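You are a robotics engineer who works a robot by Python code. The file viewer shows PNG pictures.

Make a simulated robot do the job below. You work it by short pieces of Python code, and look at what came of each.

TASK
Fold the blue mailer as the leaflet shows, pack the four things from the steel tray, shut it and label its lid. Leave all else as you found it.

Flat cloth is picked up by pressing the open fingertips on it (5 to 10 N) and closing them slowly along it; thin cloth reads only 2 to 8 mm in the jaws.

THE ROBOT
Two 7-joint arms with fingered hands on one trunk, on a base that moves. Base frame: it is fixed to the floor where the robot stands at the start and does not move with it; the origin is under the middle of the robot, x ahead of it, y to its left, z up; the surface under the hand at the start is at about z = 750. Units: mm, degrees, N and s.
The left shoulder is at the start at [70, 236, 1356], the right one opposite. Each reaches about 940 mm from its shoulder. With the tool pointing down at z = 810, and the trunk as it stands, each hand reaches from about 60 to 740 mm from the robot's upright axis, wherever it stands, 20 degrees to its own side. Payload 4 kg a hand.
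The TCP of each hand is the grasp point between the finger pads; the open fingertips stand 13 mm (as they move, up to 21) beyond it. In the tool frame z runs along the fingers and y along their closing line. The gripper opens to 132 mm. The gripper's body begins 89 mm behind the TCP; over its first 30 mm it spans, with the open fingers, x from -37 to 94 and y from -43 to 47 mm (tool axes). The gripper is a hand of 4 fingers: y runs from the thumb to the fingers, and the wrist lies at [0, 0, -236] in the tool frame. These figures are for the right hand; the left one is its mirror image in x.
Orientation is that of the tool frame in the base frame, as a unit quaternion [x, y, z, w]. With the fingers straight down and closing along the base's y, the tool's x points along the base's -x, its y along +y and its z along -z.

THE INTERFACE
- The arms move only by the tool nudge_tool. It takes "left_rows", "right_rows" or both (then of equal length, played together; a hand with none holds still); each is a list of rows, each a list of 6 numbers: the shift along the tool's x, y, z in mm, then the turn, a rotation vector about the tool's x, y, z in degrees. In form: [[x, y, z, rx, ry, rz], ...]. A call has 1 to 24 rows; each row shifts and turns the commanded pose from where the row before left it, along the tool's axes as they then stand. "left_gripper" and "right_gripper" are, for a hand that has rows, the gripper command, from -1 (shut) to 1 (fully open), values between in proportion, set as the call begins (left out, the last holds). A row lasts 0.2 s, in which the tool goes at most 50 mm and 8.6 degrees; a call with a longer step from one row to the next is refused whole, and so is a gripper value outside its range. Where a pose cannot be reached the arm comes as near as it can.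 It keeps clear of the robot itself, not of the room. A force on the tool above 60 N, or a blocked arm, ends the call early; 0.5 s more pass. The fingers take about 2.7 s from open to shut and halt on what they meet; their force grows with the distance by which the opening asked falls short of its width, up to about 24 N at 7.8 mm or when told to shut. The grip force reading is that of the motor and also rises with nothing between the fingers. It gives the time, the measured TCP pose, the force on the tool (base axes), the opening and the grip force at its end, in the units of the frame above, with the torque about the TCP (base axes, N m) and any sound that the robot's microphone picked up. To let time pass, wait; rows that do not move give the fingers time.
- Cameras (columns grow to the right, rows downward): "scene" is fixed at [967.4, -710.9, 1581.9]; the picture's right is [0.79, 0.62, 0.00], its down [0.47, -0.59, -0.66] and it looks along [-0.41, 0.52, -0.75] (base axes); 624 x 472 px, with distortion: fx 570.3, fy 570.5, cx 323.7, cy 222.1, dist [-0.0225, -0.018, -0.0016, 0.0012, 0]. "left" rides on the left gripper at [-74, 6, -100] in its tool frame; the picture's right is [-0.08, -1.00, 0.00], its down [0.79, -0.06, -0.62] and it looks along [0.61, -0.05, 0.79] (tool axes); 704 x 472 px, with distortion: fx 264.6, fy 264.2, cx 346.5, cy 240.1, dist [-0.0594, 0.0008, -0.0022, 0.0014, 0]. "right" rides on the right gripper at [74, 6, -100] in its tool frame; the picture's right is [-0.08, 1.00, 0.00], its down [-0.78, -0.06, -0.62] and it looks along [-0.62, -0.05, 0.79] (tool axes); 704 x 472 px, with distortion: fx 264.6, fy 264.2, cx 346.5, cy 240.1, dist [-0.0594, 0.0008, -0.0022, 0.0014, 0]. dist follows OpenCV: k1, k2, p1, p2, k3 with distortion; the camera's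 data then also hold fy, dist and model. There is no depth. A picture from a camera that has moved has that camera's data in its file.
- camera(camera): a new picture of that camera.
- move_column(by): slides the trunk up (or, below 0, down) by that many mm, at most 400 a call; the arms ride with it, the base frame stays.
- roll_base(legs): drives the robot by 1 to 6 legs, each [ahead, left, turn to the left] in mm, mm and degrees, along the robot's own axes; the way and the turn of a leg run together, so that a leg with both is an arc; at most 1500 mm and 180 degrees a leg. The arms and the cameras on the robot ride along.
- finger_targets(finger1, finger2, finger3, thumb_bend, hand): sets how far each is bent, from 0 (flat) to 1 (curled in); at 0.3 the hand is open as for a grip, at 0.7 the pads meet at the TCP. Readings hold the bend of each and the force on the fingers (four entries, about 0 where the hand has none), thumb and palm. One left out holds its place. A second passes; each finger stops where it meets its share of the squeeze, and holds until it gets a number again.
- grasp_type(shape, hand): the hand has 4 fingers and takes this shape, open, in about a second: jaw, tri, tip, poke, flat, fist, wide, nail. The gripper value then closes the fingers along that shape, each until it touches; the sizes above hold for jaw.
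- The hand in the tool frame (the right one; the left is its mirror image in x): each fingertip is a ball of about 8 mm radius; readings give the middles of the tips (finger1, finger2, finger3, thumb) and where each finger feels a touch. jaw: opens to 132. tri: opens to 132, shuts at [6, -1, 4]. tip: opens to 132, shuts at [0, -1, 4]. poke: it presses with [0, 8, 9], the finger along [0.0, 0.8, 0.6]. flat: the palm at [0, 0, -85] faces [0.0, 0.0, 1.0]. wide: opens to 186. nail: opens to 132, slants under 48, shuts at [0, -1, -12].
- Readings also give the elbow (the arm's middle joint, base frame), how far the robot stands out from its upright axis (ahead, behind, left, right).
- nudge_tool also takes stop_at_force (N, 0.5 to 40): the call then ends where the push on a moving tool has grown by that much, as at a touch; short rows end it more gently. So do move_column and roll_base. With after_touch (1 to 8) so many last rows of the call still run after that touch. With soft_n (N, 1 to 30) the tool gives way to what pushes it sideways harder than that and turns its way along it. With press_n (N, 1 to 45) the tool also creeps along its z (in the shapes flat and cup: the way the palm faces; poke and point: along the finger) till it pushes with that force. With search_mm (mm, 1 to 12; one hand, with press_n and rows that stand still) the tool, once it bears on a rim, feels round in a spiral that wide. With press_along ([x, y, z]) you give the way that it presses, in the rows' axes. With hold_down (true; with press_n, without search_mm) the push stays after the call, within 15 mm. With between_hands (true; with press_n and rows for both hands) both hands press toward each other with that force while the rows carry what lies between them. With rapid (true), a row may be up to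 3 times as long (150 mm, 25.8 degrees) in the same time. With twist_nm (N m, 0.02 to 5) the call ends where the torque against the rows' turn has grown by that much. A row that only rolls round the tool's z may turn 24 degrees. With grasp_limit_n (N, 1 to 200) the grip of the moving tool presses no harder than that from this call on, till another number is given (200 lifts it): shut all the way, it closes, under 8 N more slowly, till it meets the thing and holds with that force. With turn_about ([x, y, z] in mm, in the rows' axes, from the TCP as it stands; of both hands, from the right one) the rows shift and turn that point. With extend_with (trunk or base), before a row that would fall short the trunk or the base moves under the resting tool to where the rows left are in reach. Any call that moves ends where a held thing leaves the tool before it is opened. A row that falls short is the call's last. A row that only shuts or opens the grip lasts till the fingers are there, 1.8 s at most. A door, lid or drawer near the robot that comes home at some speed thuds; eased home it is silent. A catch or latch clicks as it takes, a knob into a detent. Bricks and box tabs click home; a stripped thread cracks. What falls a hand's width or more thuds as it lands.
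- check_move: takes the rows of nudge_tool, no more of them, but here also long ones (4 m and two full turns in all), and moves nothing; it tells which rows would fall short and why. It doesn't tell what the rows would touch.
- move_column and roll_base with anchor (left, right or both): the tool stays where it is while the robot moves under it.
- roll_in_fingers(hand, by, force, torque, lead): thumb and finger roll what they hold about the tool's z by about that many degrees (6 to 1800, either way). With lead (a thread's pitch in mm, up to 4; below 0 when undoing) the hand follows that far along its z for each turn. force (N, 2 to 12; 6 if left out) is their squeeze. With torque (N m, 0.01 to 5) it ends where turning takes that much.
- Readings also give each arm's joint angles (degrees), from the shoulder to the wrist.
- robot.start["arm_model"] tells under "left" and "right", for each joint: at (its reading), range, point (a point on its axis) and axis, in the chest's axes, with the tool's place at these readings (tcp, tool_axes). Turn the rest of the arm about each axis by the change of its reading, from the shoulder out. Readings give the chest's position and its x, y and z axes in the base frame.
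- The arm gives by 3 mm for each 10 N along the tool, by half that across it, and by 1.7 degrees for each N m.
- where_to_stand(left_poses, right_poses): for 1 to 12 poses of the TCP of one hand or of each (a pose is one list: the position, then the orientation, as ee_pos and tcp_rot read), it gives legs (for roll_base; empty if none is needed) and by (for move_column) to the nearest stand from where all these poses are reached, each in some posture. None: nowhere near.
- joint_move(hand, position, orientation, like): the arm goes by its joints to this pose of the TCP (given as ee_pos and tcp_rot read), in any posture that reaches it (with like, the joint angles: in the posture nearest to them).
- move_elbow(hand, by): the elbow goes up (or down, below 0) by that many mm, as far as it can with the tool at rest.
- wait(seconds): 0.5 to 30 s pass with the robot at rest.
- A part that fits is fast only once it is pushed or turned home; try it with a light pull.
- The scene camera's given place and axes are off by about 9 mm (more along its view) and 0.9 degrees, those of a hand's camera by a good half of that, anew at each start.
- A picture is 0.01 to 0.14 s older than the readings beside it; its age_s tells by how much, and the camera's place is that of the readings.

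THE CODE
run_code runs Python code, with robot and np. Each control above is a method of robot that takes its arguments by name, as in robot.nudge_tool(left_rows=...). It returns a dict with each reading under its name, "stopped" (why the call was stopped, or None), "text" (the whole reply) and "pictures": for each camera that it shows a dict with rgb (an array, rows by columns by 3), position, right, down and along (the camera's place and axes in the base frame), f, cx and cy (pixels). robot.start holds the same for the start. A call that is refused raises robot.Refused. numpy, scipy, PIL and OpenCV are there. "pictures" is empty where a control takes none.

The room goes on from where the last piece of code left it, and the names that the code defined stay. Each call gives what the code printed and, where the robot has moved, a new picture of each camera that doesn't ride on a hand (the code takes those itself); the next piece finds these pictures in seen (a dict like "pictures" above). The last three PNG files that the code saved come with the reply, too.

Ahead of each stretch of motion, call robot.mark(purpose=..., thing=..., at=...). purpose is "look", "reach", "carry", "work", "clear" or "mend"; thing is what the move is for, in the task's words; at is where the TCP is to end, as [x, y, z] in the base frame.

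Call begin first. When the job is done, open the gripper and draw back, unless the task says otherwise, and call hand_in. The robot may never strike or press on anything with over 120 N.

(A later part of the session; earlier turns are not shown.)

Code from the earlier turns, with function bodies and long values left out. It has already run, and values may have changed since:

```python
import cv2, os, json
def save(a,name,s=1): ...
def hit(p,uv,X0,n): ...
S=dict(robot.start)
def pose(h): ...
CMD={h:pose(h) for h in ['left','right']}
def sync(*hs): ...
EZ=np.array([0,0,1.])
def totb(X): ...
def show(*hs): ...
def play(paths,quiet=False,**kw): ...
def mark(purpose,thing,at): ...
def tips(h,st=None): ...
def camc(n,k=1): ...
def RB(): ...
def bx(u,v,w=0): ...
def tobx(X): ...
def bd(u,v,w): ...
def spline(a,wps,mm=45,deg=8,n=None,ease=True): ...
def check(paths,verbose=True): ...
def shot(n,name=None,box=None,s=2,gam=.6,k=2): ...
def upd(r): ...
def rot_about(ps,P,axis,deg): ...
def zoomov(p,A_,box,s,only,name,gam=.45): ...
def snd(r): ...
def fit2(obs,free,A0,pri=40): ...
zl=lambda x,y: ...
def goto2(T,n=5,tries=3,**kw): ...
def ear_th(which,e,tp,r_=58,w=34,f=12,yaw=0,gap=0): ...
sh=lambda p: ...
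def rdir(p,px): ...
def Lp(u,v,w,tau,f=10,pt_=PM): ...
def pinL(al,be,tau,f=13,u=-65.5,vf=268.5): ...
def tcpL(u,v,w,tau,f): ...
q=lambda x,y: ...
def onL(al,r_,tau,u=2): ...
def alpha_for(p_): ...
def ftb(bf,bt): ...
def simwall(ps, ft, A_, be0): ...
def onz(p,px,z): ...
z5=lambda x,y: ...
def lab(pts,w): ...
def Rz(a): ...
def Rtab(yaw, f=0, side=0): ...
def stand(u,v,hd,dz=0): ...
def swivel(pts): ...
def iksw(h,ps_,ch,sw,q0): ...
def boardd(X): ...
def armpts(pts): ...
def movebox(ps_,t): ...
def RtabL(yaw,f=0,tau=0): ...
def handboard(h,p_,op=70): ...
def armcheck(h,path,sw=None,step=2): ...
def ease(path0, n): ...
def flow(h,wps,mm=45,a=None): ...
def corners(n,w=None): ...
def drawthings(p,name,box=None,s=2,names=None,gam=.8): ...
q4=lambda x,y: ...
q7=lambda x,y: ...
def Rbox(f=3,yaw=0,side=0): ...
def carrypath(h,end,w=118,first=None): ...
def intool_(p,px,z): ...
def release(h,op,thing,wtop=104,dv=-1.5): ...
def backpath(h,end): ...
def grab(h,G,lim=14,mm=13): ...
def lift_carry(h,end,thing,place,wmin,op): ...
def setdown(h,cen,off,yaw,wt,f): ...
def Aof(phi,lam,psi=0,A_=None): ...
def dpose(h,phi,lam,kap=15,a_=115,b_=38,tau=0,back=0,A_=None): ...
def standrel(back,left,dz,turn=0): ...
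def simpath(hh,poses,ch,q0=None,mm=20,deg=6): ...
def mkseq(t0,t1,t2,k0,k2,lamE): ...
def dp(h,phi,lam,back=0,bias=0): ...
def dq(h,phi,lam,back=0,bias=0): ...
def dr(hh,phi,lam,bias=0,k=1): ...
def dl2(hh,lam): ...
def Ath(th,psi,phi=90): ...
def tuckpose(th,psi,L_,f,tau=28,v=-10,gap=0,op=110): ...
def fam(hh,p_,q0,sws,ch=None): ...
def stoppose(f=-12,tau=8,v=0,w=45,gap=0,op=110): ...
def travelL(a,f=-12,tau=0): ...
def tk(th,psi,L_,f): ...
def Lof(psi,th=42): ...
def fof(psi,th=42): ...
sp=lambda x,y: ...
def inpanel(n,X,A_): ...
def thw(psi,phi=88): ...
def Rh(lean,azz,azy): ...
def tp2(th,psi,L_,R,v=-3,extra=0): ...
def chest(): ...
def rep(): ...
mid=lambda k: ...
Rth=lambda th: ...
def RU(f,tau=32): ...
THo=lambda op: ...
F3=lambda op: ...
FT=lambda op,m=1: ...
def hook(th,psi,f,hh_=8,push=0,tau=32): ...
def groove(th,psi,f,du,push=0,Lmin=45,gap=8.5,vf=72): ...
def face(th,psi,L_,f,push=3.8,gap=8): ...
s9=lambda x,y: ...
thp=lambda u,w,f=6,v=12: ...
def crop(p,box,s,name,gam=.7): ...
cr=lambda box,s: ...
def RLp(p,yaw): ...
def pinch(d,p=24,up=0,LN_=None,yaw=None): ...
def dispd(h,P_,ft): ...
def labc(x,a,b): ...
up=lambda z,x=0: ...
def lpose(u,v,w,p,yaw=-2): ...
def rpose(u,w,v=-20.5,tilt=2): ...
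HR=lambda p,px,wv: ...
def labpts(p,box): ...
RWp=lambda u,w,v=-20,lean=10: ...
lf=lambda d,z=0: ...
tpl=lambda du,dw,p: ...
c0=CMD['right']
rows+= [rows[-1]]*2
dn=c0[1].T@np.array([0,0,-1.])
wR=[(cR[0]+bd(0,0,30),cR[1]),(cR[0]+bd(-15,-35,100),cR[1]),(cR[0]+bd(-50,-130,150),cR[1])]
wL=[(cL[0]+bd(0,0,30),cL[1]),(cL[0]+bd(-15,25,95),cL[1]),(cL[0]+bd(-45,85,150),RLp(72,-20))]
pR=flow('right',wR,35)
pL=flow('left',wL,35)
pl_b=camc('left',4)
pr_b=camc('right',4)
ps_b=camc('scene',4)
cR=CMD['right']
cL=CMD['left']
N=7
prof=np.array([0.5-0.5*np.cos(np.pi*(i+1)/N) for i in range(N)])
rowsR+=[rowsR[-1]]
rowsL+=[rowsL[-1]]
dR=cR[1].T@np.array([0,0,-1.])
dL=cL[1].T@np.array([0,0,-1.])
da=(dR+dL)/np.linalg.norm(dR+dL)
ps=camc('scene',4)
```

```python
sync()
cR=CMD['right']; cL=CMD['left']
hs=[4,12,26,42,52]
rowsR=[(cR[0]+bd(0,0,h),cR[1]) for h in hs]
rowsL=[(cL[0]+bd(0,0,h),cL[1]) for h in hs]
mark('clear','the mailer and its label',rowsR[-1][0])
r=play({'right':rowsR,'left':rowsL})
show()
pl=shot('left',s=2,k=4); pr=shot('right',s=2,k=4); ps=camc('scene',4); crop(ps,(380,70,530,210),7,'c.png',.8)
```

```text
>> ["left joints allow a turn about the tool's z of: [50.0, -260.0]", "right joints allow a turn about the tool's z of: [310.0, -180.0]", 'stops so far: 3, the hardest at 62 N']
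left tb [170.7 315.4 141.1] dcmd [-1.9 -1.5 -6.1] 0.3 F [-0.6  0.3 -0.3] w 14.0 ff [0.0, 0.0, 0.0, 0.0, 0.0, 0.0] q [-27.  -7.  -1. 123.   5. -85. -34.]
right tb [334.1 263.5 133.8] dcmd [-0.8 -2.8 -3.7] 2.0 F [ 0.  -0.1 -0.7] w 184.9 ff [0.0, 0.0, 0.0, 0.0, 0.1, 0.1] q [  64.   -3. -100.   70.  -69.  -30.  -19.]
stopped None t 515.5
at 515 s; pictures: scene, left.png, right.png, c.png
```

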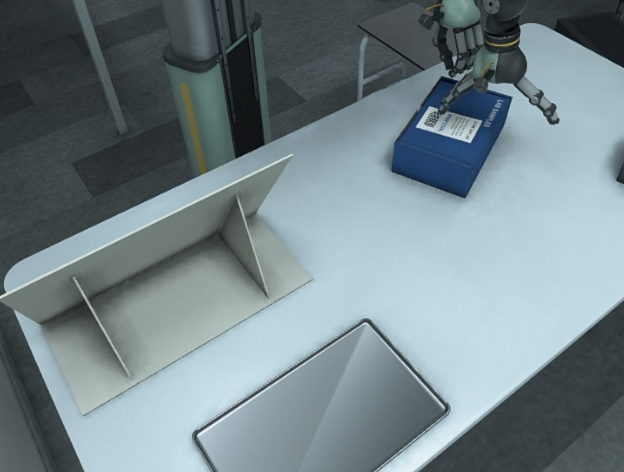

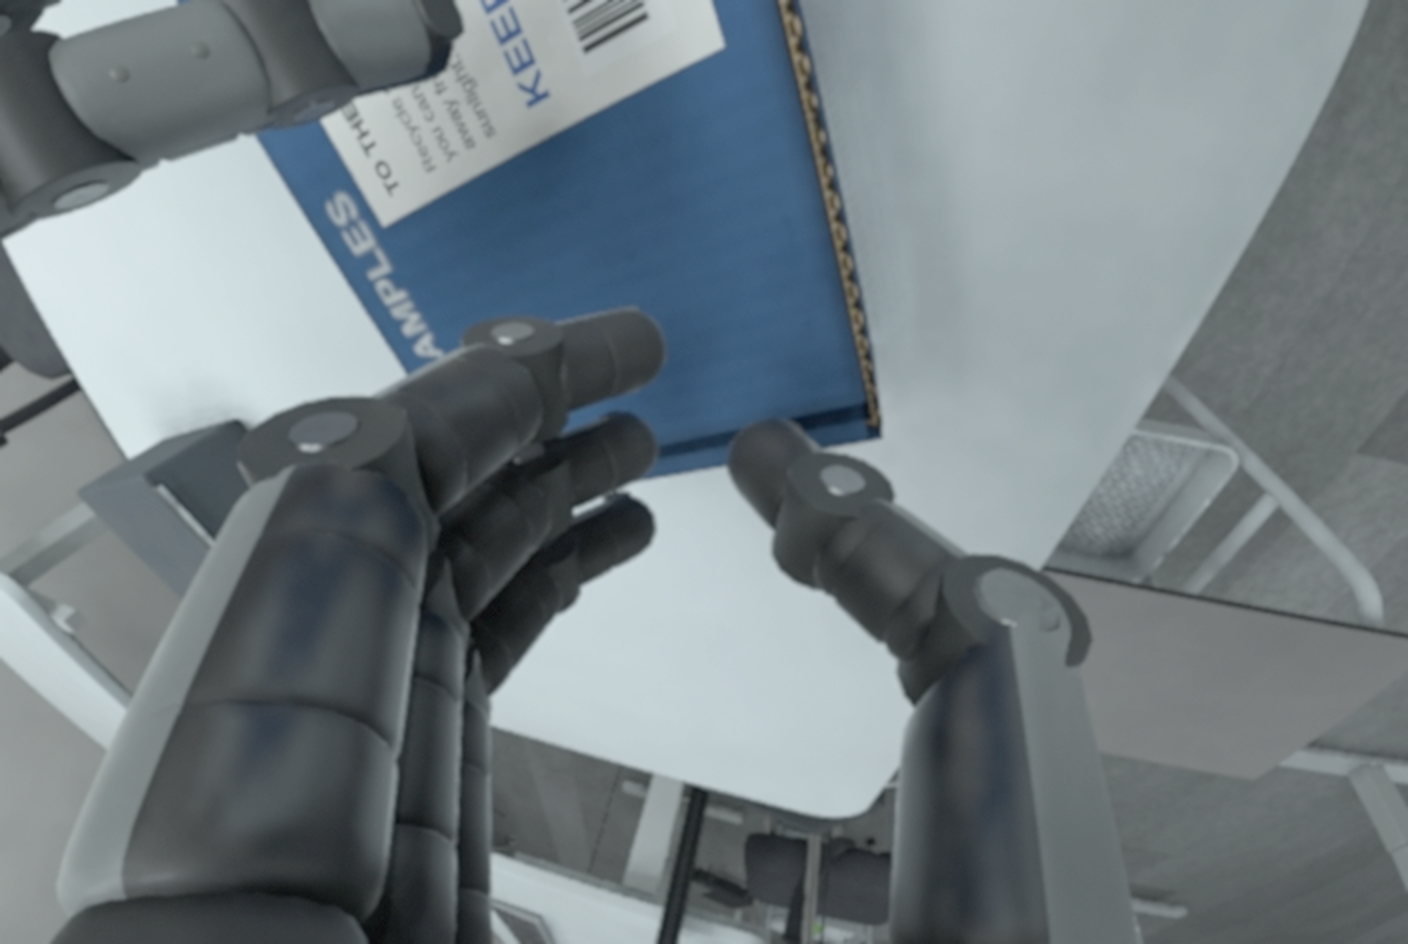

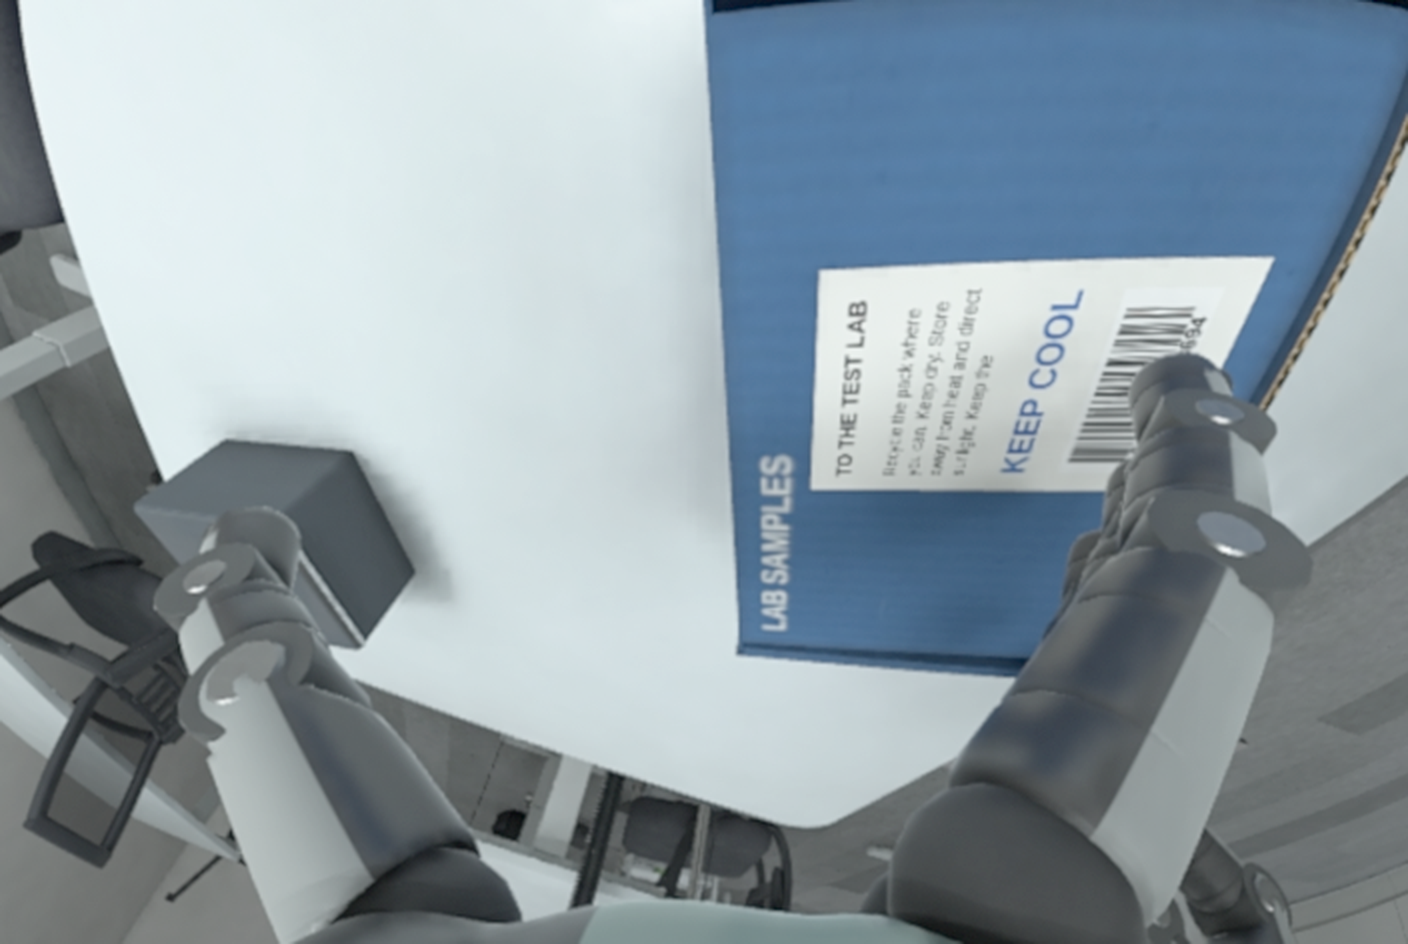

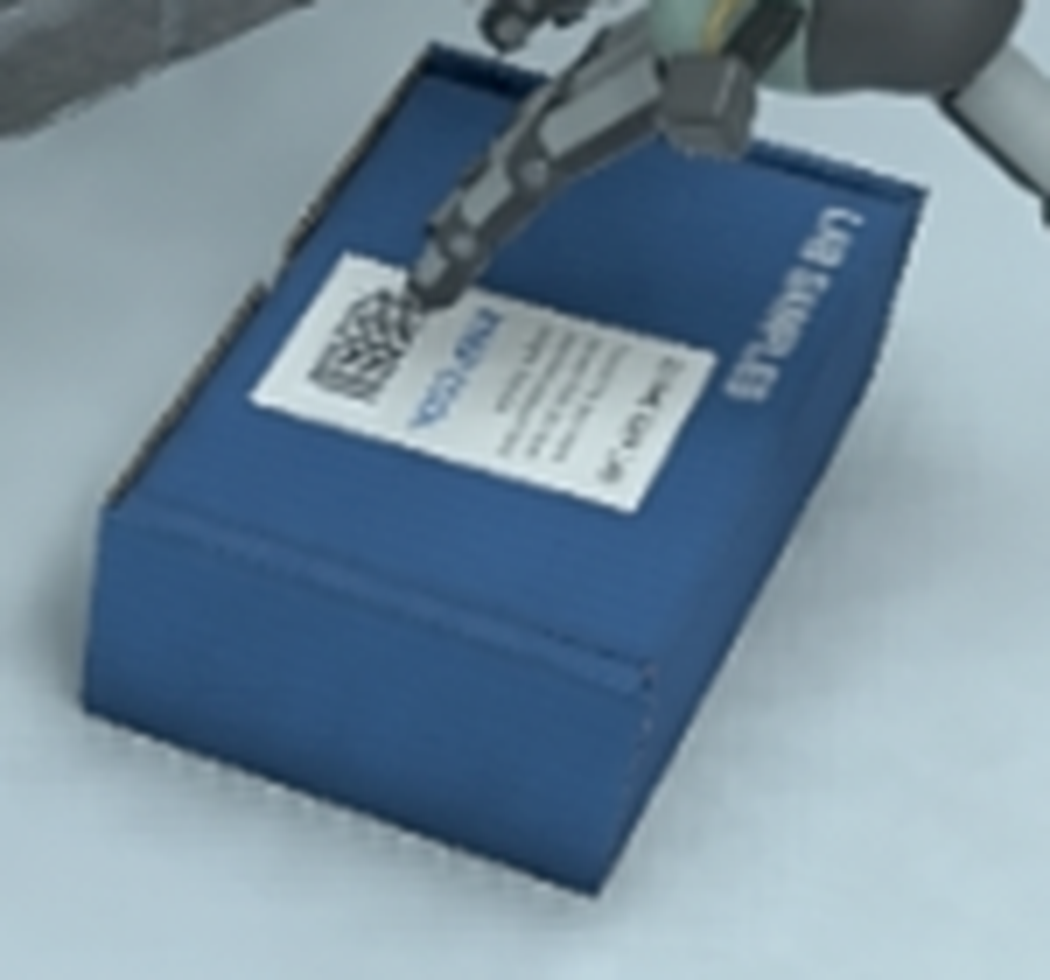

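```python
from scipy.ndimage import map_coordinates
def edgepts(p,a,b,n=36,wd=4):
    g=p['rgb'][...,0].astype(float); a=np.array(a,float); b=np.array(b,float); d=(b-a)/np.linalg.norm(b-a); nn=np.array([-d[1],d[0]]); out=[]
    for t in np.linspace(.03,.97,n):
        c=a+(b-a)*t; s=np.linspace(-wd,wd,8*wd+1)
        v=np.mean([map_coordinates(g,[(c+nn*s[:,None]+d*o)[:,1],(c+nn*s[:,None]+d*o)[:,0]],order=1) for o in (-1,0,1)],0)
        gr=np.abs(np.gradient(v)); gr=np.maximum(gr-gr.max()*.3,0); out.append(c+nn*(s*gr).sum()/gr.sum())
    return np.array(out)
for nm,p,a,b in [('L cam left edge',pl,(193,113.5),(362,22)),('R cam right edge',pr,(409.5,134.5),(636.5,128)),('R cam left edge',pr,(405,244.5),(550,245))]:
    E=edgepts(p,a,b); X=np.array([tobx(hit(p,e,bx(0,0,80),EZ)) for e in E])
    cf=np.polyfit(X[:,0],X[:,1],1); res=X[:,1]-np.polyval(cf,X[:,0])
    print(nm,'u',X[[0,-1],0].round(1),'v',X[[0,-1],1].round(1),'slope deg',np.degrees(cf[0]).round(2)); print(np.round(res*10).astype(int).tolist())
for nm,px,wv in [('label far right',(409.5,134.5),81),('label near right',(636.5,128),78.5),('label far left',(405,244.5),81),('box far left',(368.5,326.5),82),('box far right',(353,4),82),('front wall',(703,65),81),('front wall',(634,204),81)]:
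    print(nm,HR(pr,px,wv))
for nm,px,wv in [('label near left',(362,22),78.5),('label far left',(193,113.5),81),('box near left',(440,218),82)]:
    print(nm,HR(pl,px,wv))
crop(pl,(150,0,460,240),4.5,'a.png',.6); crop(pr,(340,0,704,345),3,'b.png',.8)
```

```text
L cam left edge u [ 45.5 -63.3] v [23.  20.5] slope deg 1.28
[0, -1, 0, 0, 0, 0, 0, 0, 0, 0, 0, 0, 0, 0, 0, 0, 0, 0, 0, 0, 0, 0, 0, 0, 0, 0, 0, 0, 0, 0, 0, 0, 0, 0, 0, 0]
R cam right edge u [ 48.4 -55.1] v [-56.2 -60.1] slope deg 2.16
[0, 1, 0, 0, 0, 0, 0, 0, 0, 0, 0, -1, 0, 0, -1, -1, 0, -1, 0, 1, -1, 0, 0, 0, 1, 1, 0, 1, 0, 0, 1, 0, 0, 0, 0, 0]
R cam left edge u [ 47.  -40.9] v [19.8 15. ] slope deg 3.04
[2, 2, 1, 1, 1, 0, 0, 0, -1, -1, -2, -2, -2, 0, 0, 0, 0, -1, -1, -1, -2, -1, 0, 0, -1, 0, 1, 1, 0, 1, 1, 1, 1, 0, 0, 0]
label far right [ 52.  -56.4  81. ]
label near right [-59.5 -59.8  78.5]
label far left [50.  19.3 81. ]
box far left [ 78.  123.5  82. ]
box far right [  78.9 -113.2   82. ]
front wall [-75.8 -90.1  81. ]
front wall [-78.  -18.3  81. ]
label near left [-65.6  19.9  78.5]
label far left [49.4 23.8 81. ]
box near left [-82.3 129.7  82. ]
at 515 s; pictures: a.png, b.png
```

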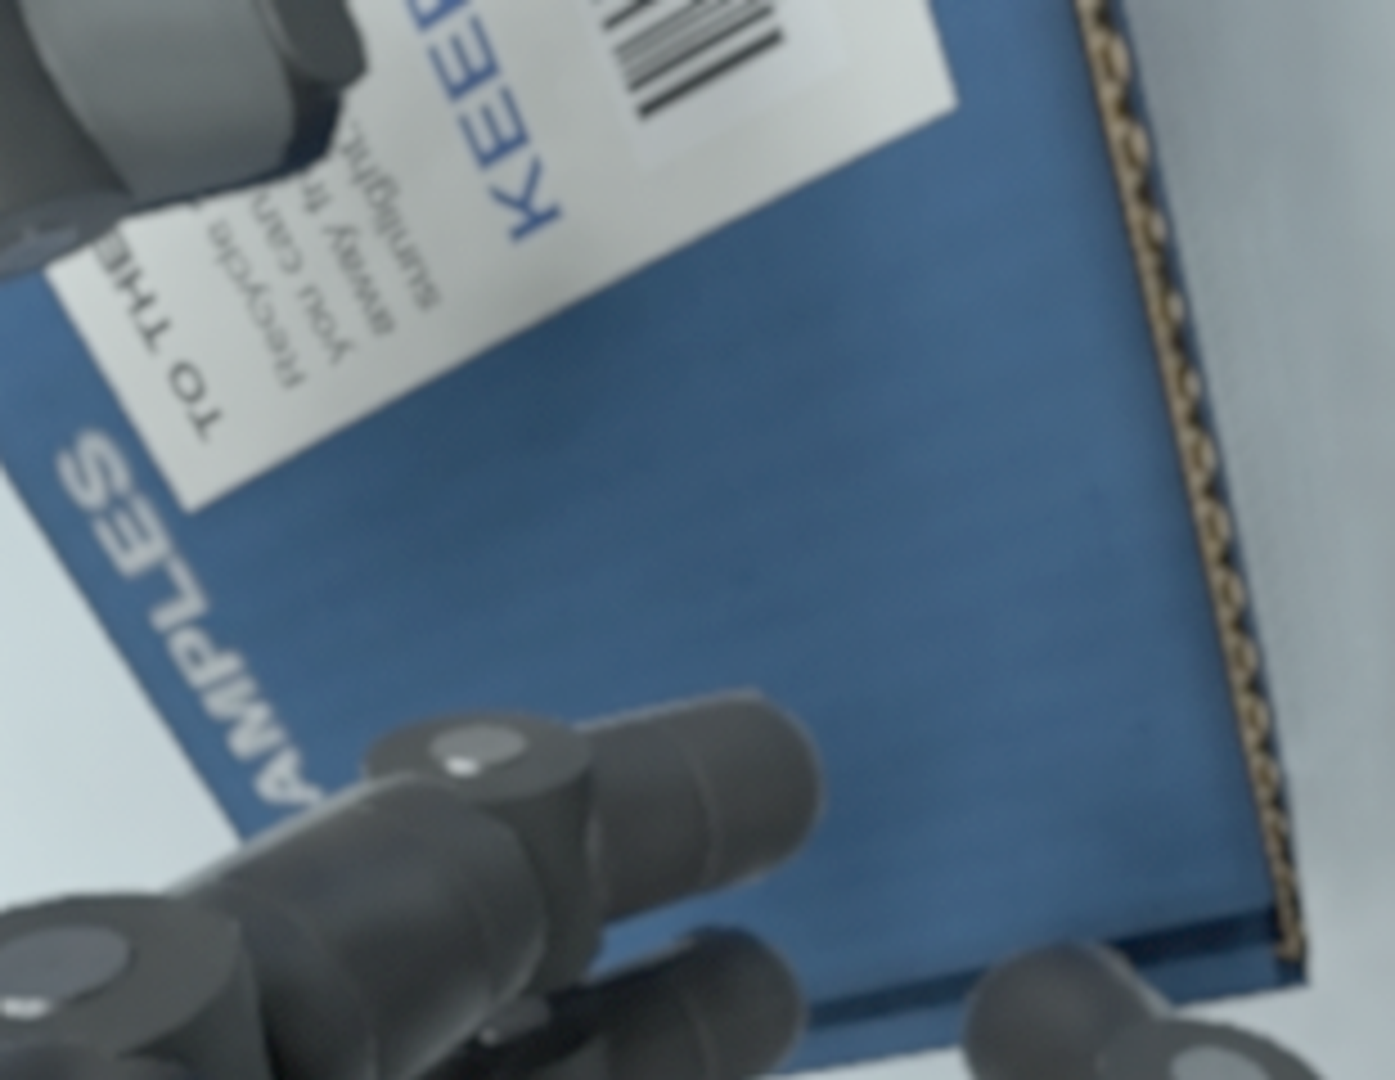

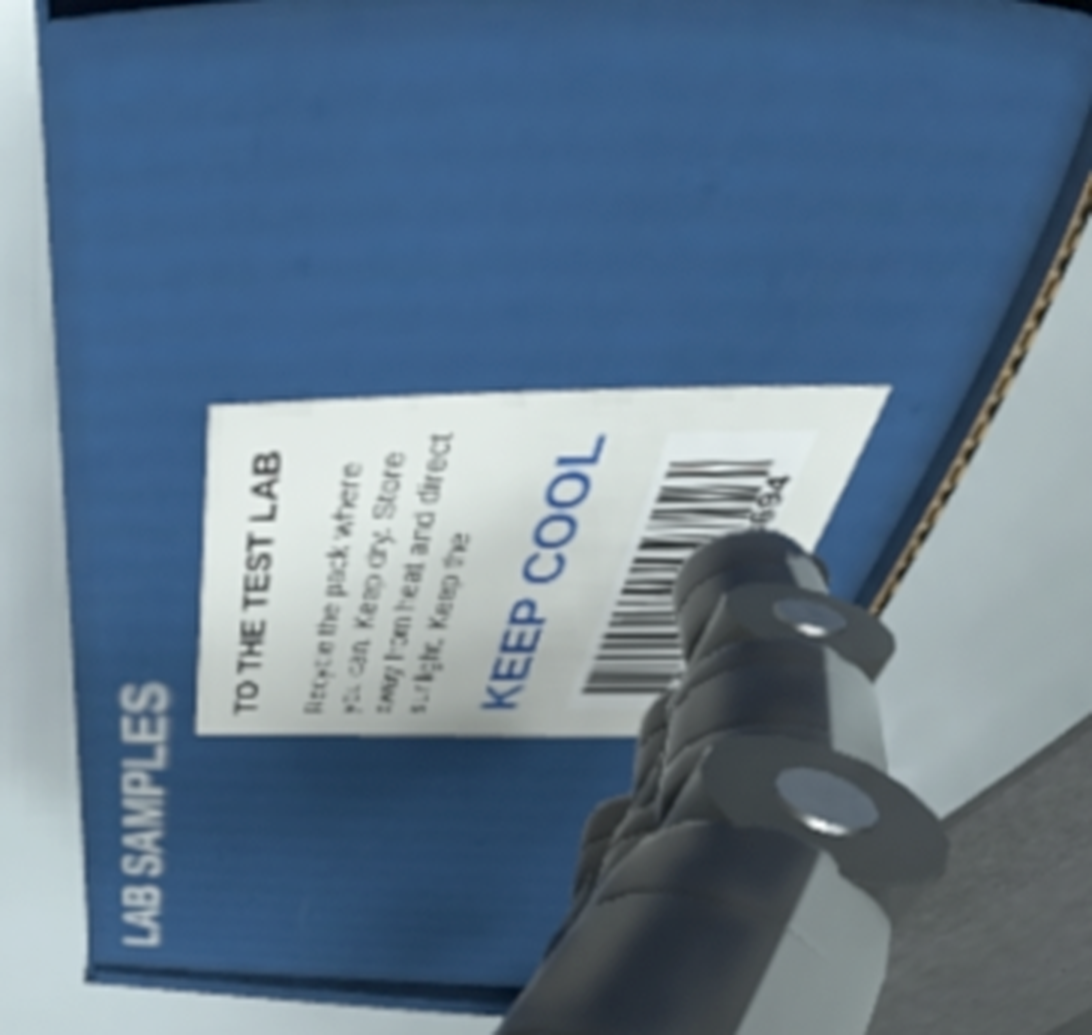

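```python
sync()
cR=CMD['right']; cL=CMD['left']
wR=[(cR[0]+bd(-5,-25,45),cR[1]),(cR[0]+bd(-25,-100,90),cR[1]),(cR[0]+bd(-50,-190,115),cR[1])]
wL=[(cL[0]+bd(-12,15,40),RLp(73,-24)),(cL[0]+bd(-40,50,80),RLp(66,-20)),(cL[0]+bd(-70,95,105),RLp(60,-16))]
def flown(h,wps,n):
    a=CMD[h]; return ease([a]+spline(a,wps,mm=5,deg=1.5),n)
pR=flown('right',wR,13); pL=flown('left',wL,13)
t=check({'right':pR,'left':pL})
print(totb(wR[-1][0]),totb(wL[-1][0]))
if t.startswith('every row is in reach'):
    mark('clear','the finished mailer',wR[-1][0])
    r=play({'right':pR,'left':pL},left_gripper=1.0)
    show()
    print(totb(np.array(S['left_elbow'])),totb(np.array(S['right_elbow'])))
    ps=shot('scene',s=2,k=4); pl=shot('left',s=2,k=4); pr=shot('right',s=2,k=4)
```

```text
13 rows: left hand would fall short: row 9, 10, 11, 12, 13 (row 9: the arm would meet the robot's body; short by 7.0 mm and 1.0 degrees; the last pose is in reach with the trunk moved by -500.0 mm; with extend_with the robot looks for a place from which the rows are in reach)
left fingertips at the last pose, as now bent (base frame): [[447.0, 319.0, 1000.0], [451.0, 342.0, 1000.0], [452.0, 365.0, 1000.0], [422.0, 345.0, 985.0]]
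right fingertips at the last pose, as now bent (base frame): [[552.0, -63.0, 992.0], [545.0, -41.0, 993.0], [541.0, -18.0, 993.0], [744.0, -7.0, 1031.0]]
[365.9  69.6 248.8] [ 68.1 373.7 246.1]
at 515 s; pictures: scene
```

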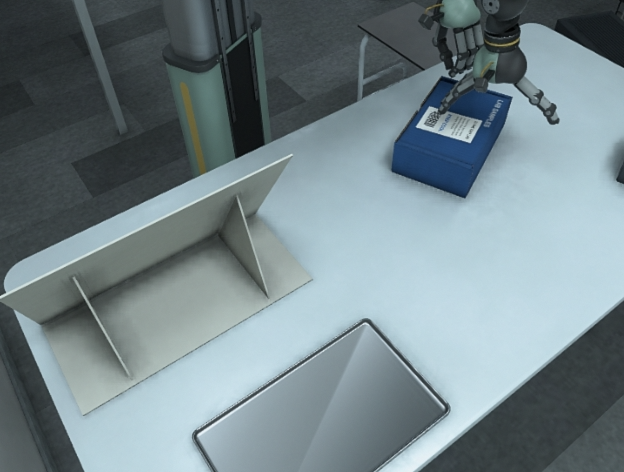

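```python
ok=None
for (du,dv,dw,pp) in [(10,110,95,70),(30,100,95,68),(50,100,90,66)]:
    wL=[(cL[0]+bd(du*.1,dv*.15,dw*.4),RLp(75,-24)),(cL[0]+bd(du*.5,dv*.55,dw*.78),RLp((77+pp)/2,-20)),(cL[0]+bd(du,dv,dw),RLp(pp,-15))]
    pL=flown('left',wL,13)
    t=check({'right':pR,'left':pL}); print(totb(wL[-1][0]))
    if t.startswith('every row is in reach'): ok=1; break
if ok:
    mark('clear','the finished mailer',wR[-1][0])
    r=play({'right':pR,'left':pL},left_gripper=1.0)
    show()
    print(totb(np.array(S['left_elbow'])),totb(np.array(S['right_elbow'])))
    ps=shot('scene',s=2,k=4); pl=shot('left',s=2,k=4); pr=shot('right',s=2,k=4)
```

```text
13 rows: every row is in reach
left fingertips at the last pose, as now bent (base frame): [[524.0, 348.0, 987.0], [527.0, 370.0, 988.0], [528.0, 393.0, 987.0], [497.0, 373.0, 978.0]]
right fingertips at the last pose, as now bent (base frame): [[552.0, -63.0, 992.0], [545.0, -41.0, 993.0], [541.0, -18.0, 993.0], [744.0, -7.0, 1031.0]]
[135.  420.  236.1]
>> ["left joints allow a turn about the tool's z of: [10.0, -250.0]", "right joints allow a turn about the tool's z of: [170.0, -180.0]", 'stops so far: 3, the hardest at 62 N']
left tb [137.  419.1 236.5] dcmd [ 2.  -0.9  0.4] 0.3 F [-0.9 -0.4  0.1] w 131.8 ff [0.1, 0.0, 0.0, 0.0, 0.0, 0.0] q [-19.  -9.  12. 135.  39. -99. -68.]
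right tb [364.7  72.9 248.2] dcmd [-1.2  3.3 -0.6] 0.0 F [ 0.2 -0.7 -1.3] w 185.4 ff [0.0, 0.0, 0.0, 0.0, 0.0, 0.0] q [  88.   28. -114.  119.  -69.  -23.    0.]
stopped None t 519.2
[-158.2  154.1  350.2] [ 444.  -179.7  664.6]
at 519 s; pictures: scene, scene.png, left.png, right.png
```

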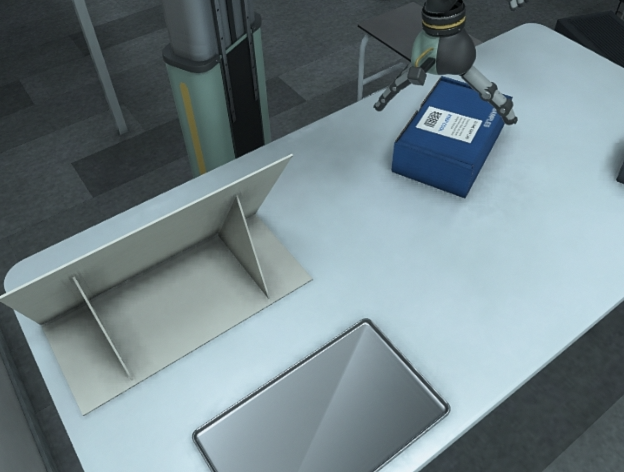

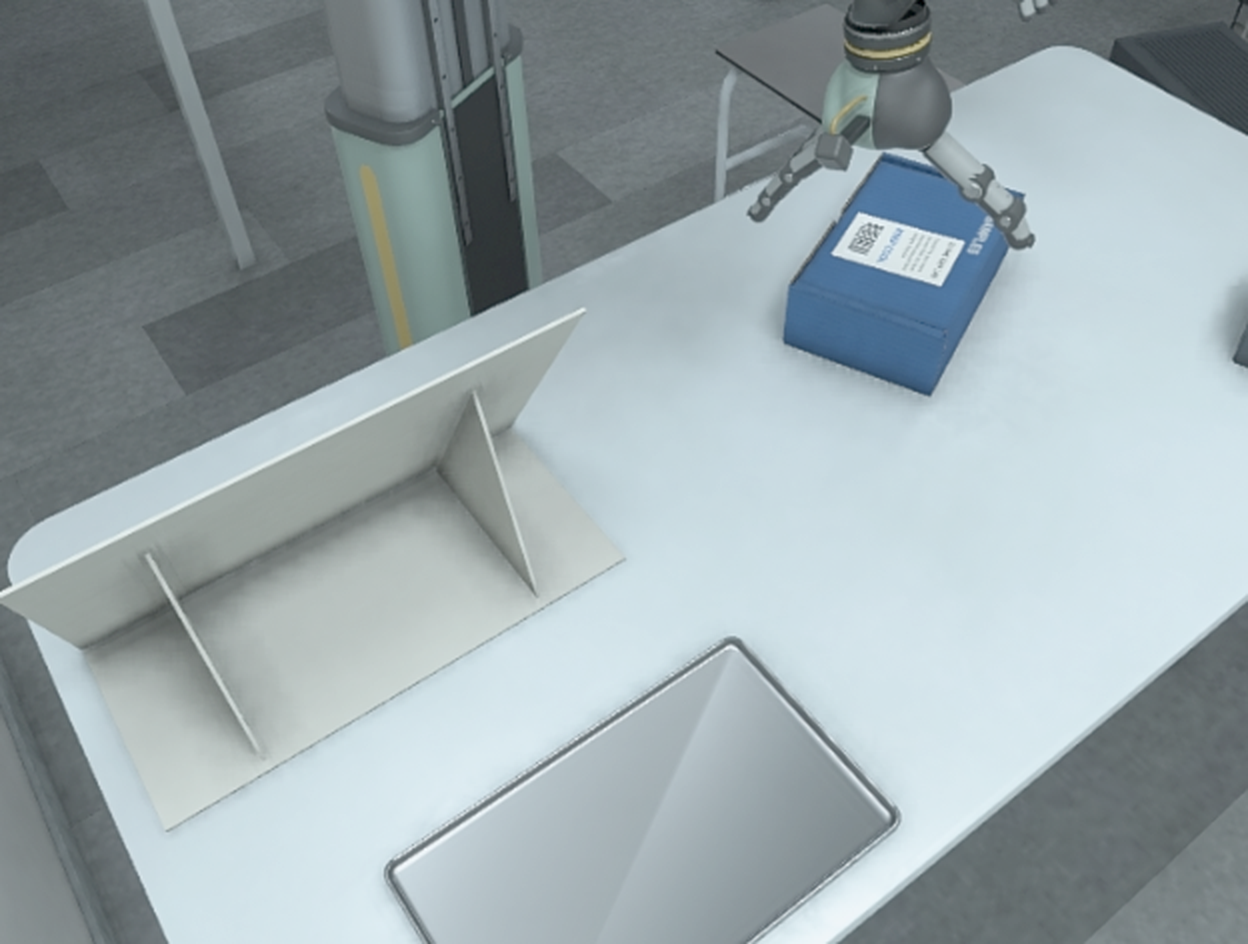

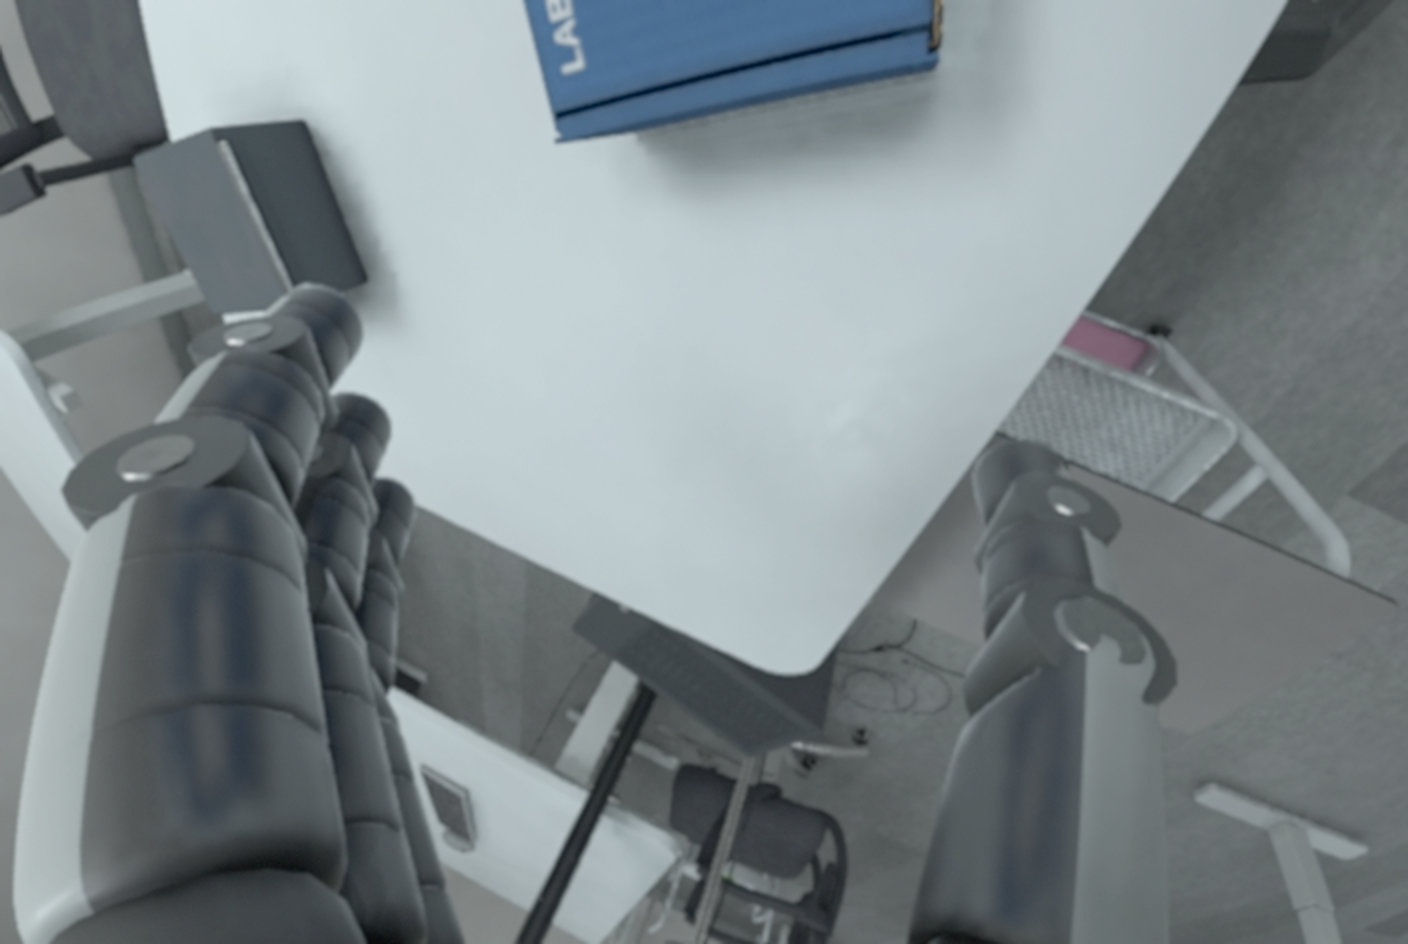

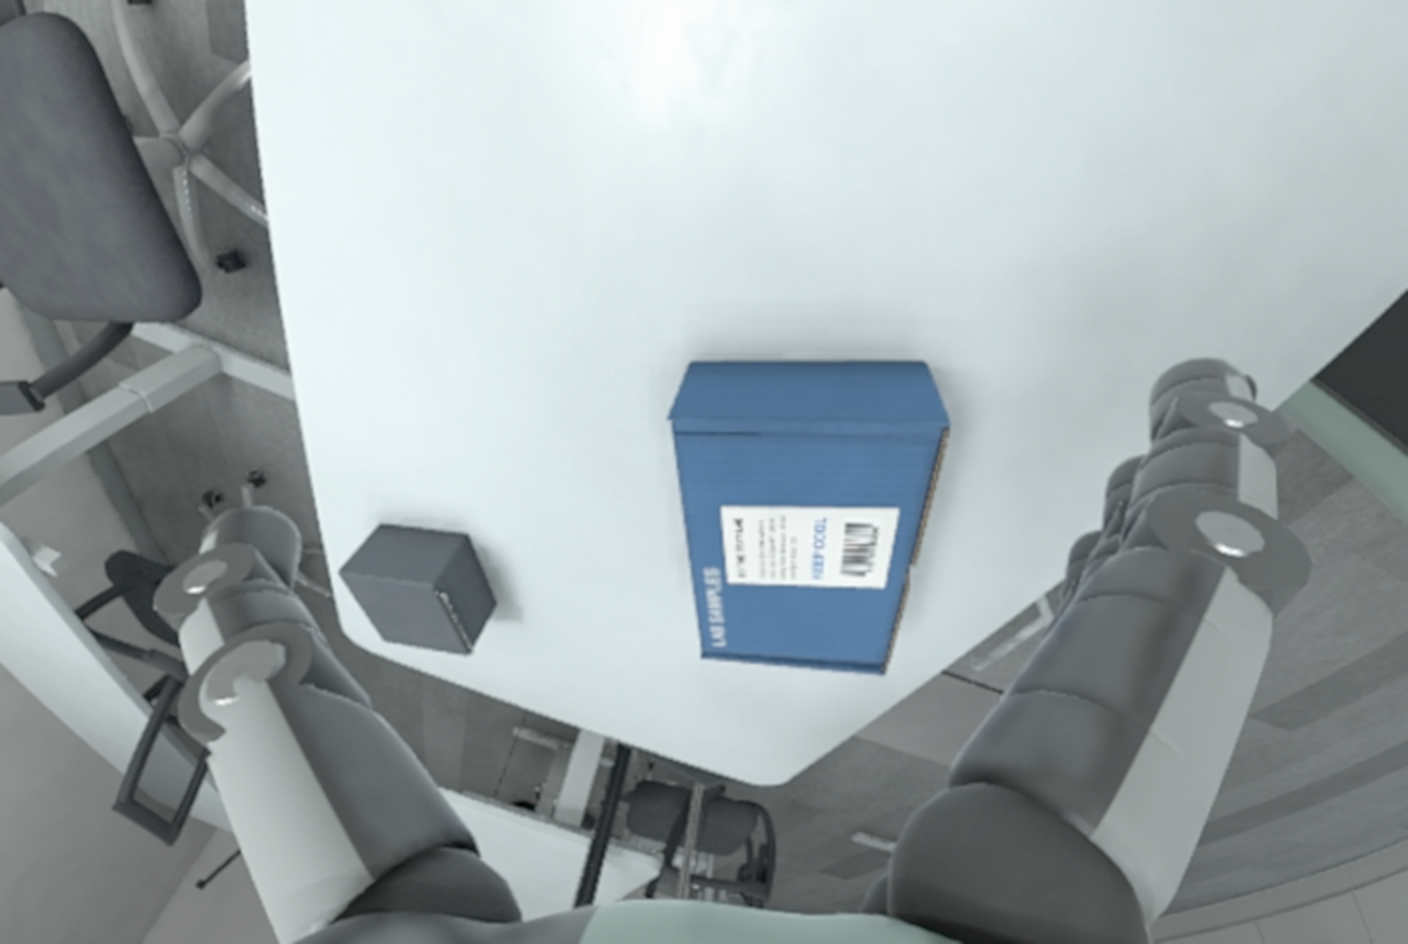

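```python
a0=pr['rgb'].astype(float)
r=upd(robot.wait(seconds=4)); print(S.get('heard') if 'heard' in r else 'no sound')
pr2=camc('right',4); ps2=camc('scene',4)
d=np.abs(pr2['rgb'].astype(float)-a0).mean(2)[170:345,325:485]
print('box region change: mean %.2f max %.1f'%(d.mean(),d.max()))
crop(pr2,(320,165,490,350),6,'a.png',.85)
s0=robot.start['pictures']['scene']['rgb'] if 'scene' in robot.start['pictures'] else None
g0=cv2.cvtColor(s0,cv2.COLOR_RGB2GRAY); g1=cv2.cvtColor(ps2['rgb'].astype(np.uint8),cv2.COLOR_RGB2GRAY)
save(np.dstack([g0,g1,g1]),'b.png',2)
```

```text
no sound
box region change: mean 4.17 max 30.0
at 523 s; pictures: scene, a.png, b.png
```

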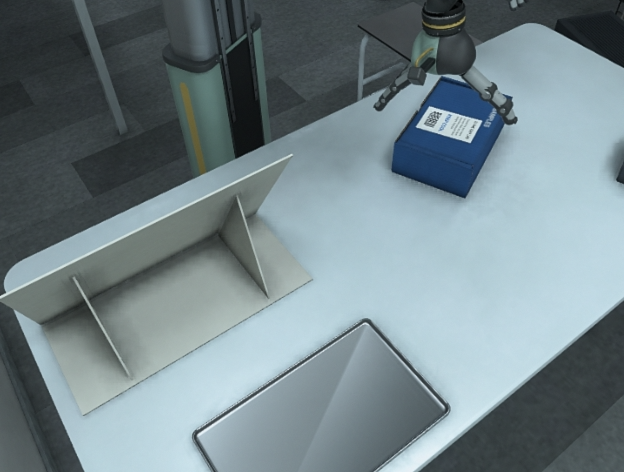

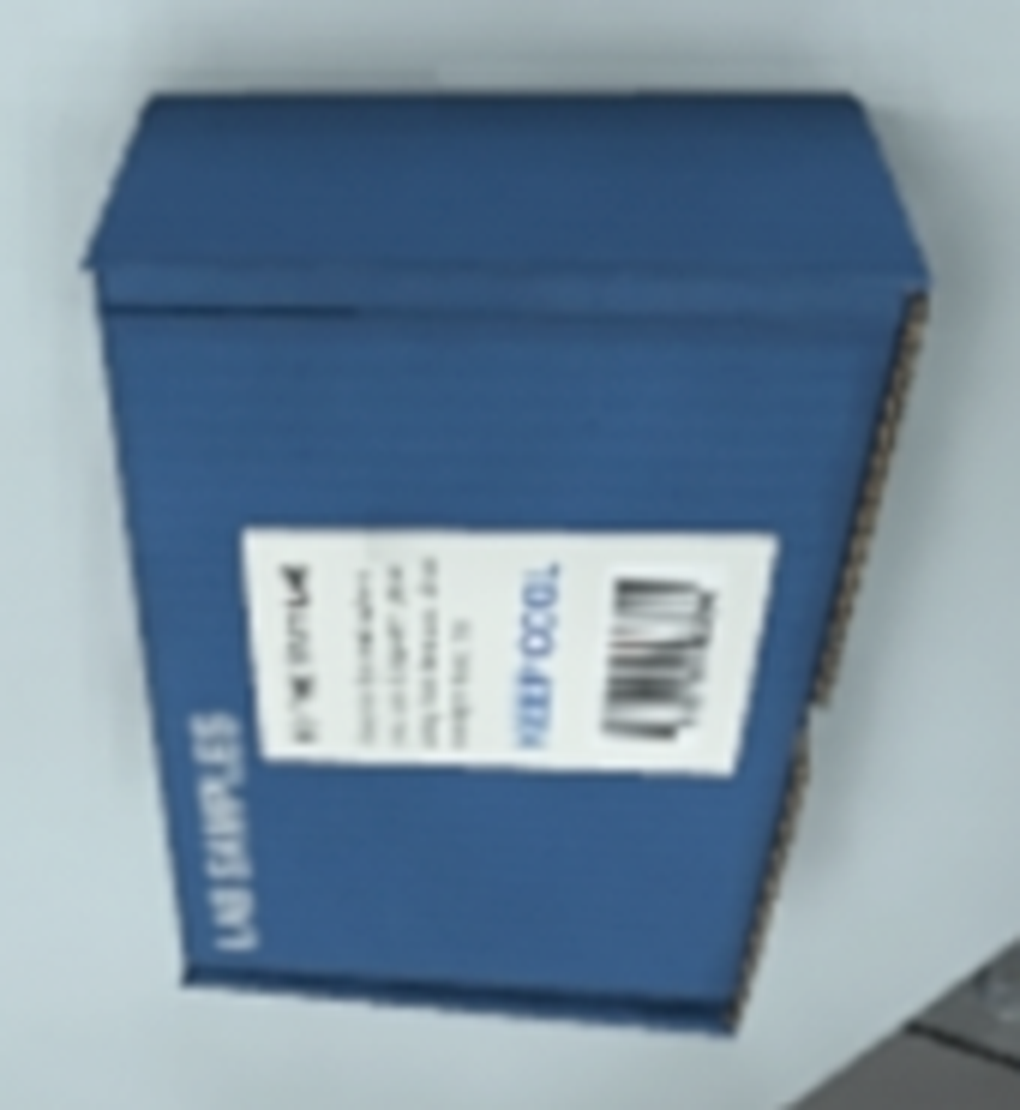

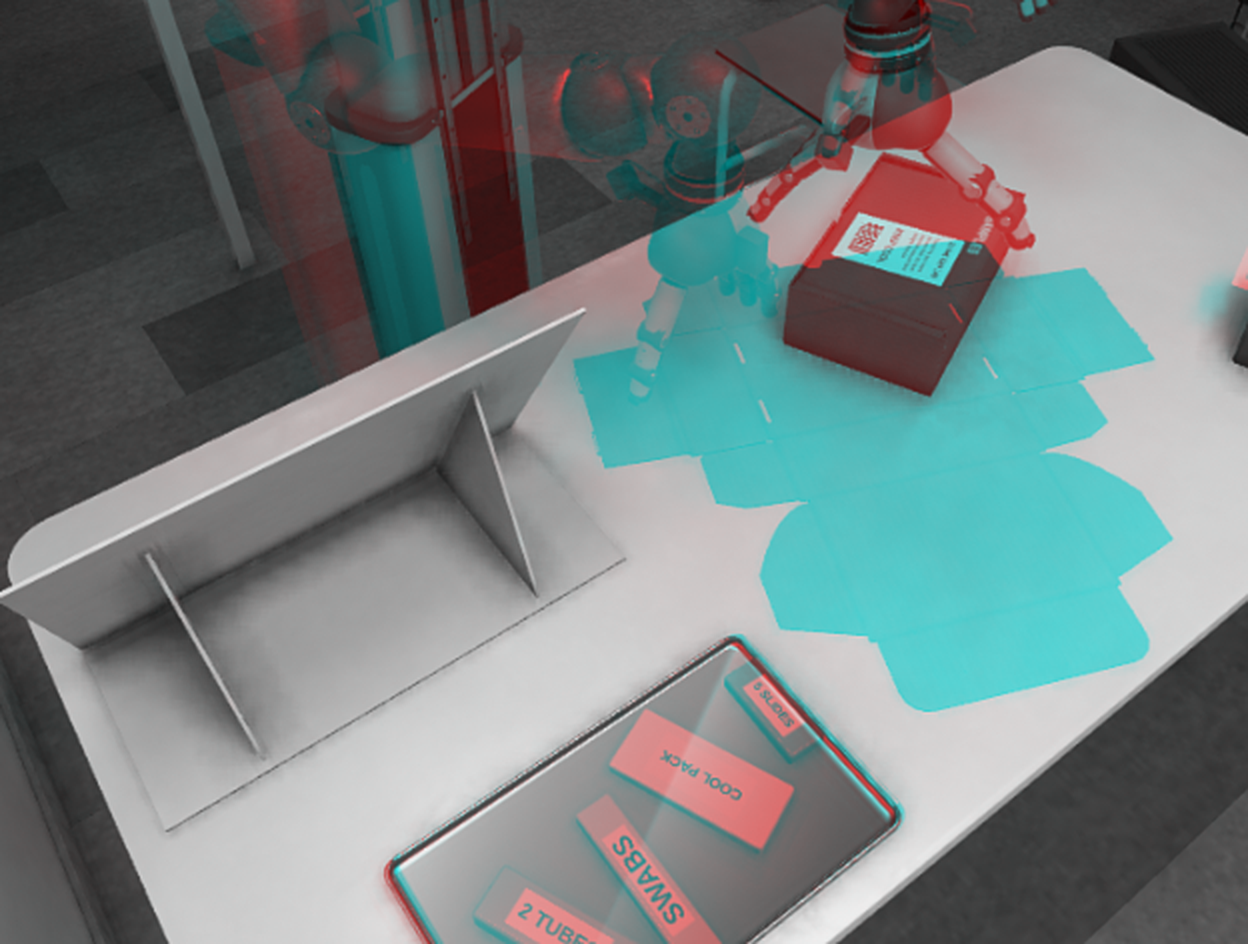

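```python
def shift(pA,pB,box):
    a=cv2.cvtColor(pA['rgb'].astype(np.uint8),cv2.COLOR_RGB2GRAY).astype(np.float32)[box[1]:box[3],box[0]:box[2]]
    b=cv2.cvtColor(pB['rgb'].astype(np.uint8),cv2.COLOR_RGB2GRAY).astype(np.float32)[box[1]:box[3],box[0]:box[2]]
    W=np.eye(2,3,dtype=np.float32); cc,W=cv2.findTransformECC(a,b,W,cv2.MOTION_TRANSLATION,(3,100,1e-6),None,1)
    return round(cc,4),W[:,2].round(3).tolist(),round(float(b.mean()/a.mean()),3)
np.set_printoptions(precision=3)
print('scene label',shift(ps,ps2,(412,102,486,146)))
print('scene box foot',shift(ps,ps2,(386,160,475,204)))
print('hand label',shift(pr,pr2,(352,246,456,300)))
print('hand box foot',shift(pr,pr2,(335,172,478,200)))
```

```text
scene label (0.9999, [0.0, -0.0020000000949949026], 1.0)
scene box foot (0.9999, [0.00800000037997961, 0.004000000189989805], 1.0)
hand label (0.9992, [-0.10100000351667404, 0.029999999329447746], 0.969)
hand box foot (0.9988, [-0.10000000149011612, 0.008999999612569809], 0.966)
at 523 s; pictures: none, as the robot has not moved
```

Request:
hand_in()

```text
Handed in.
```

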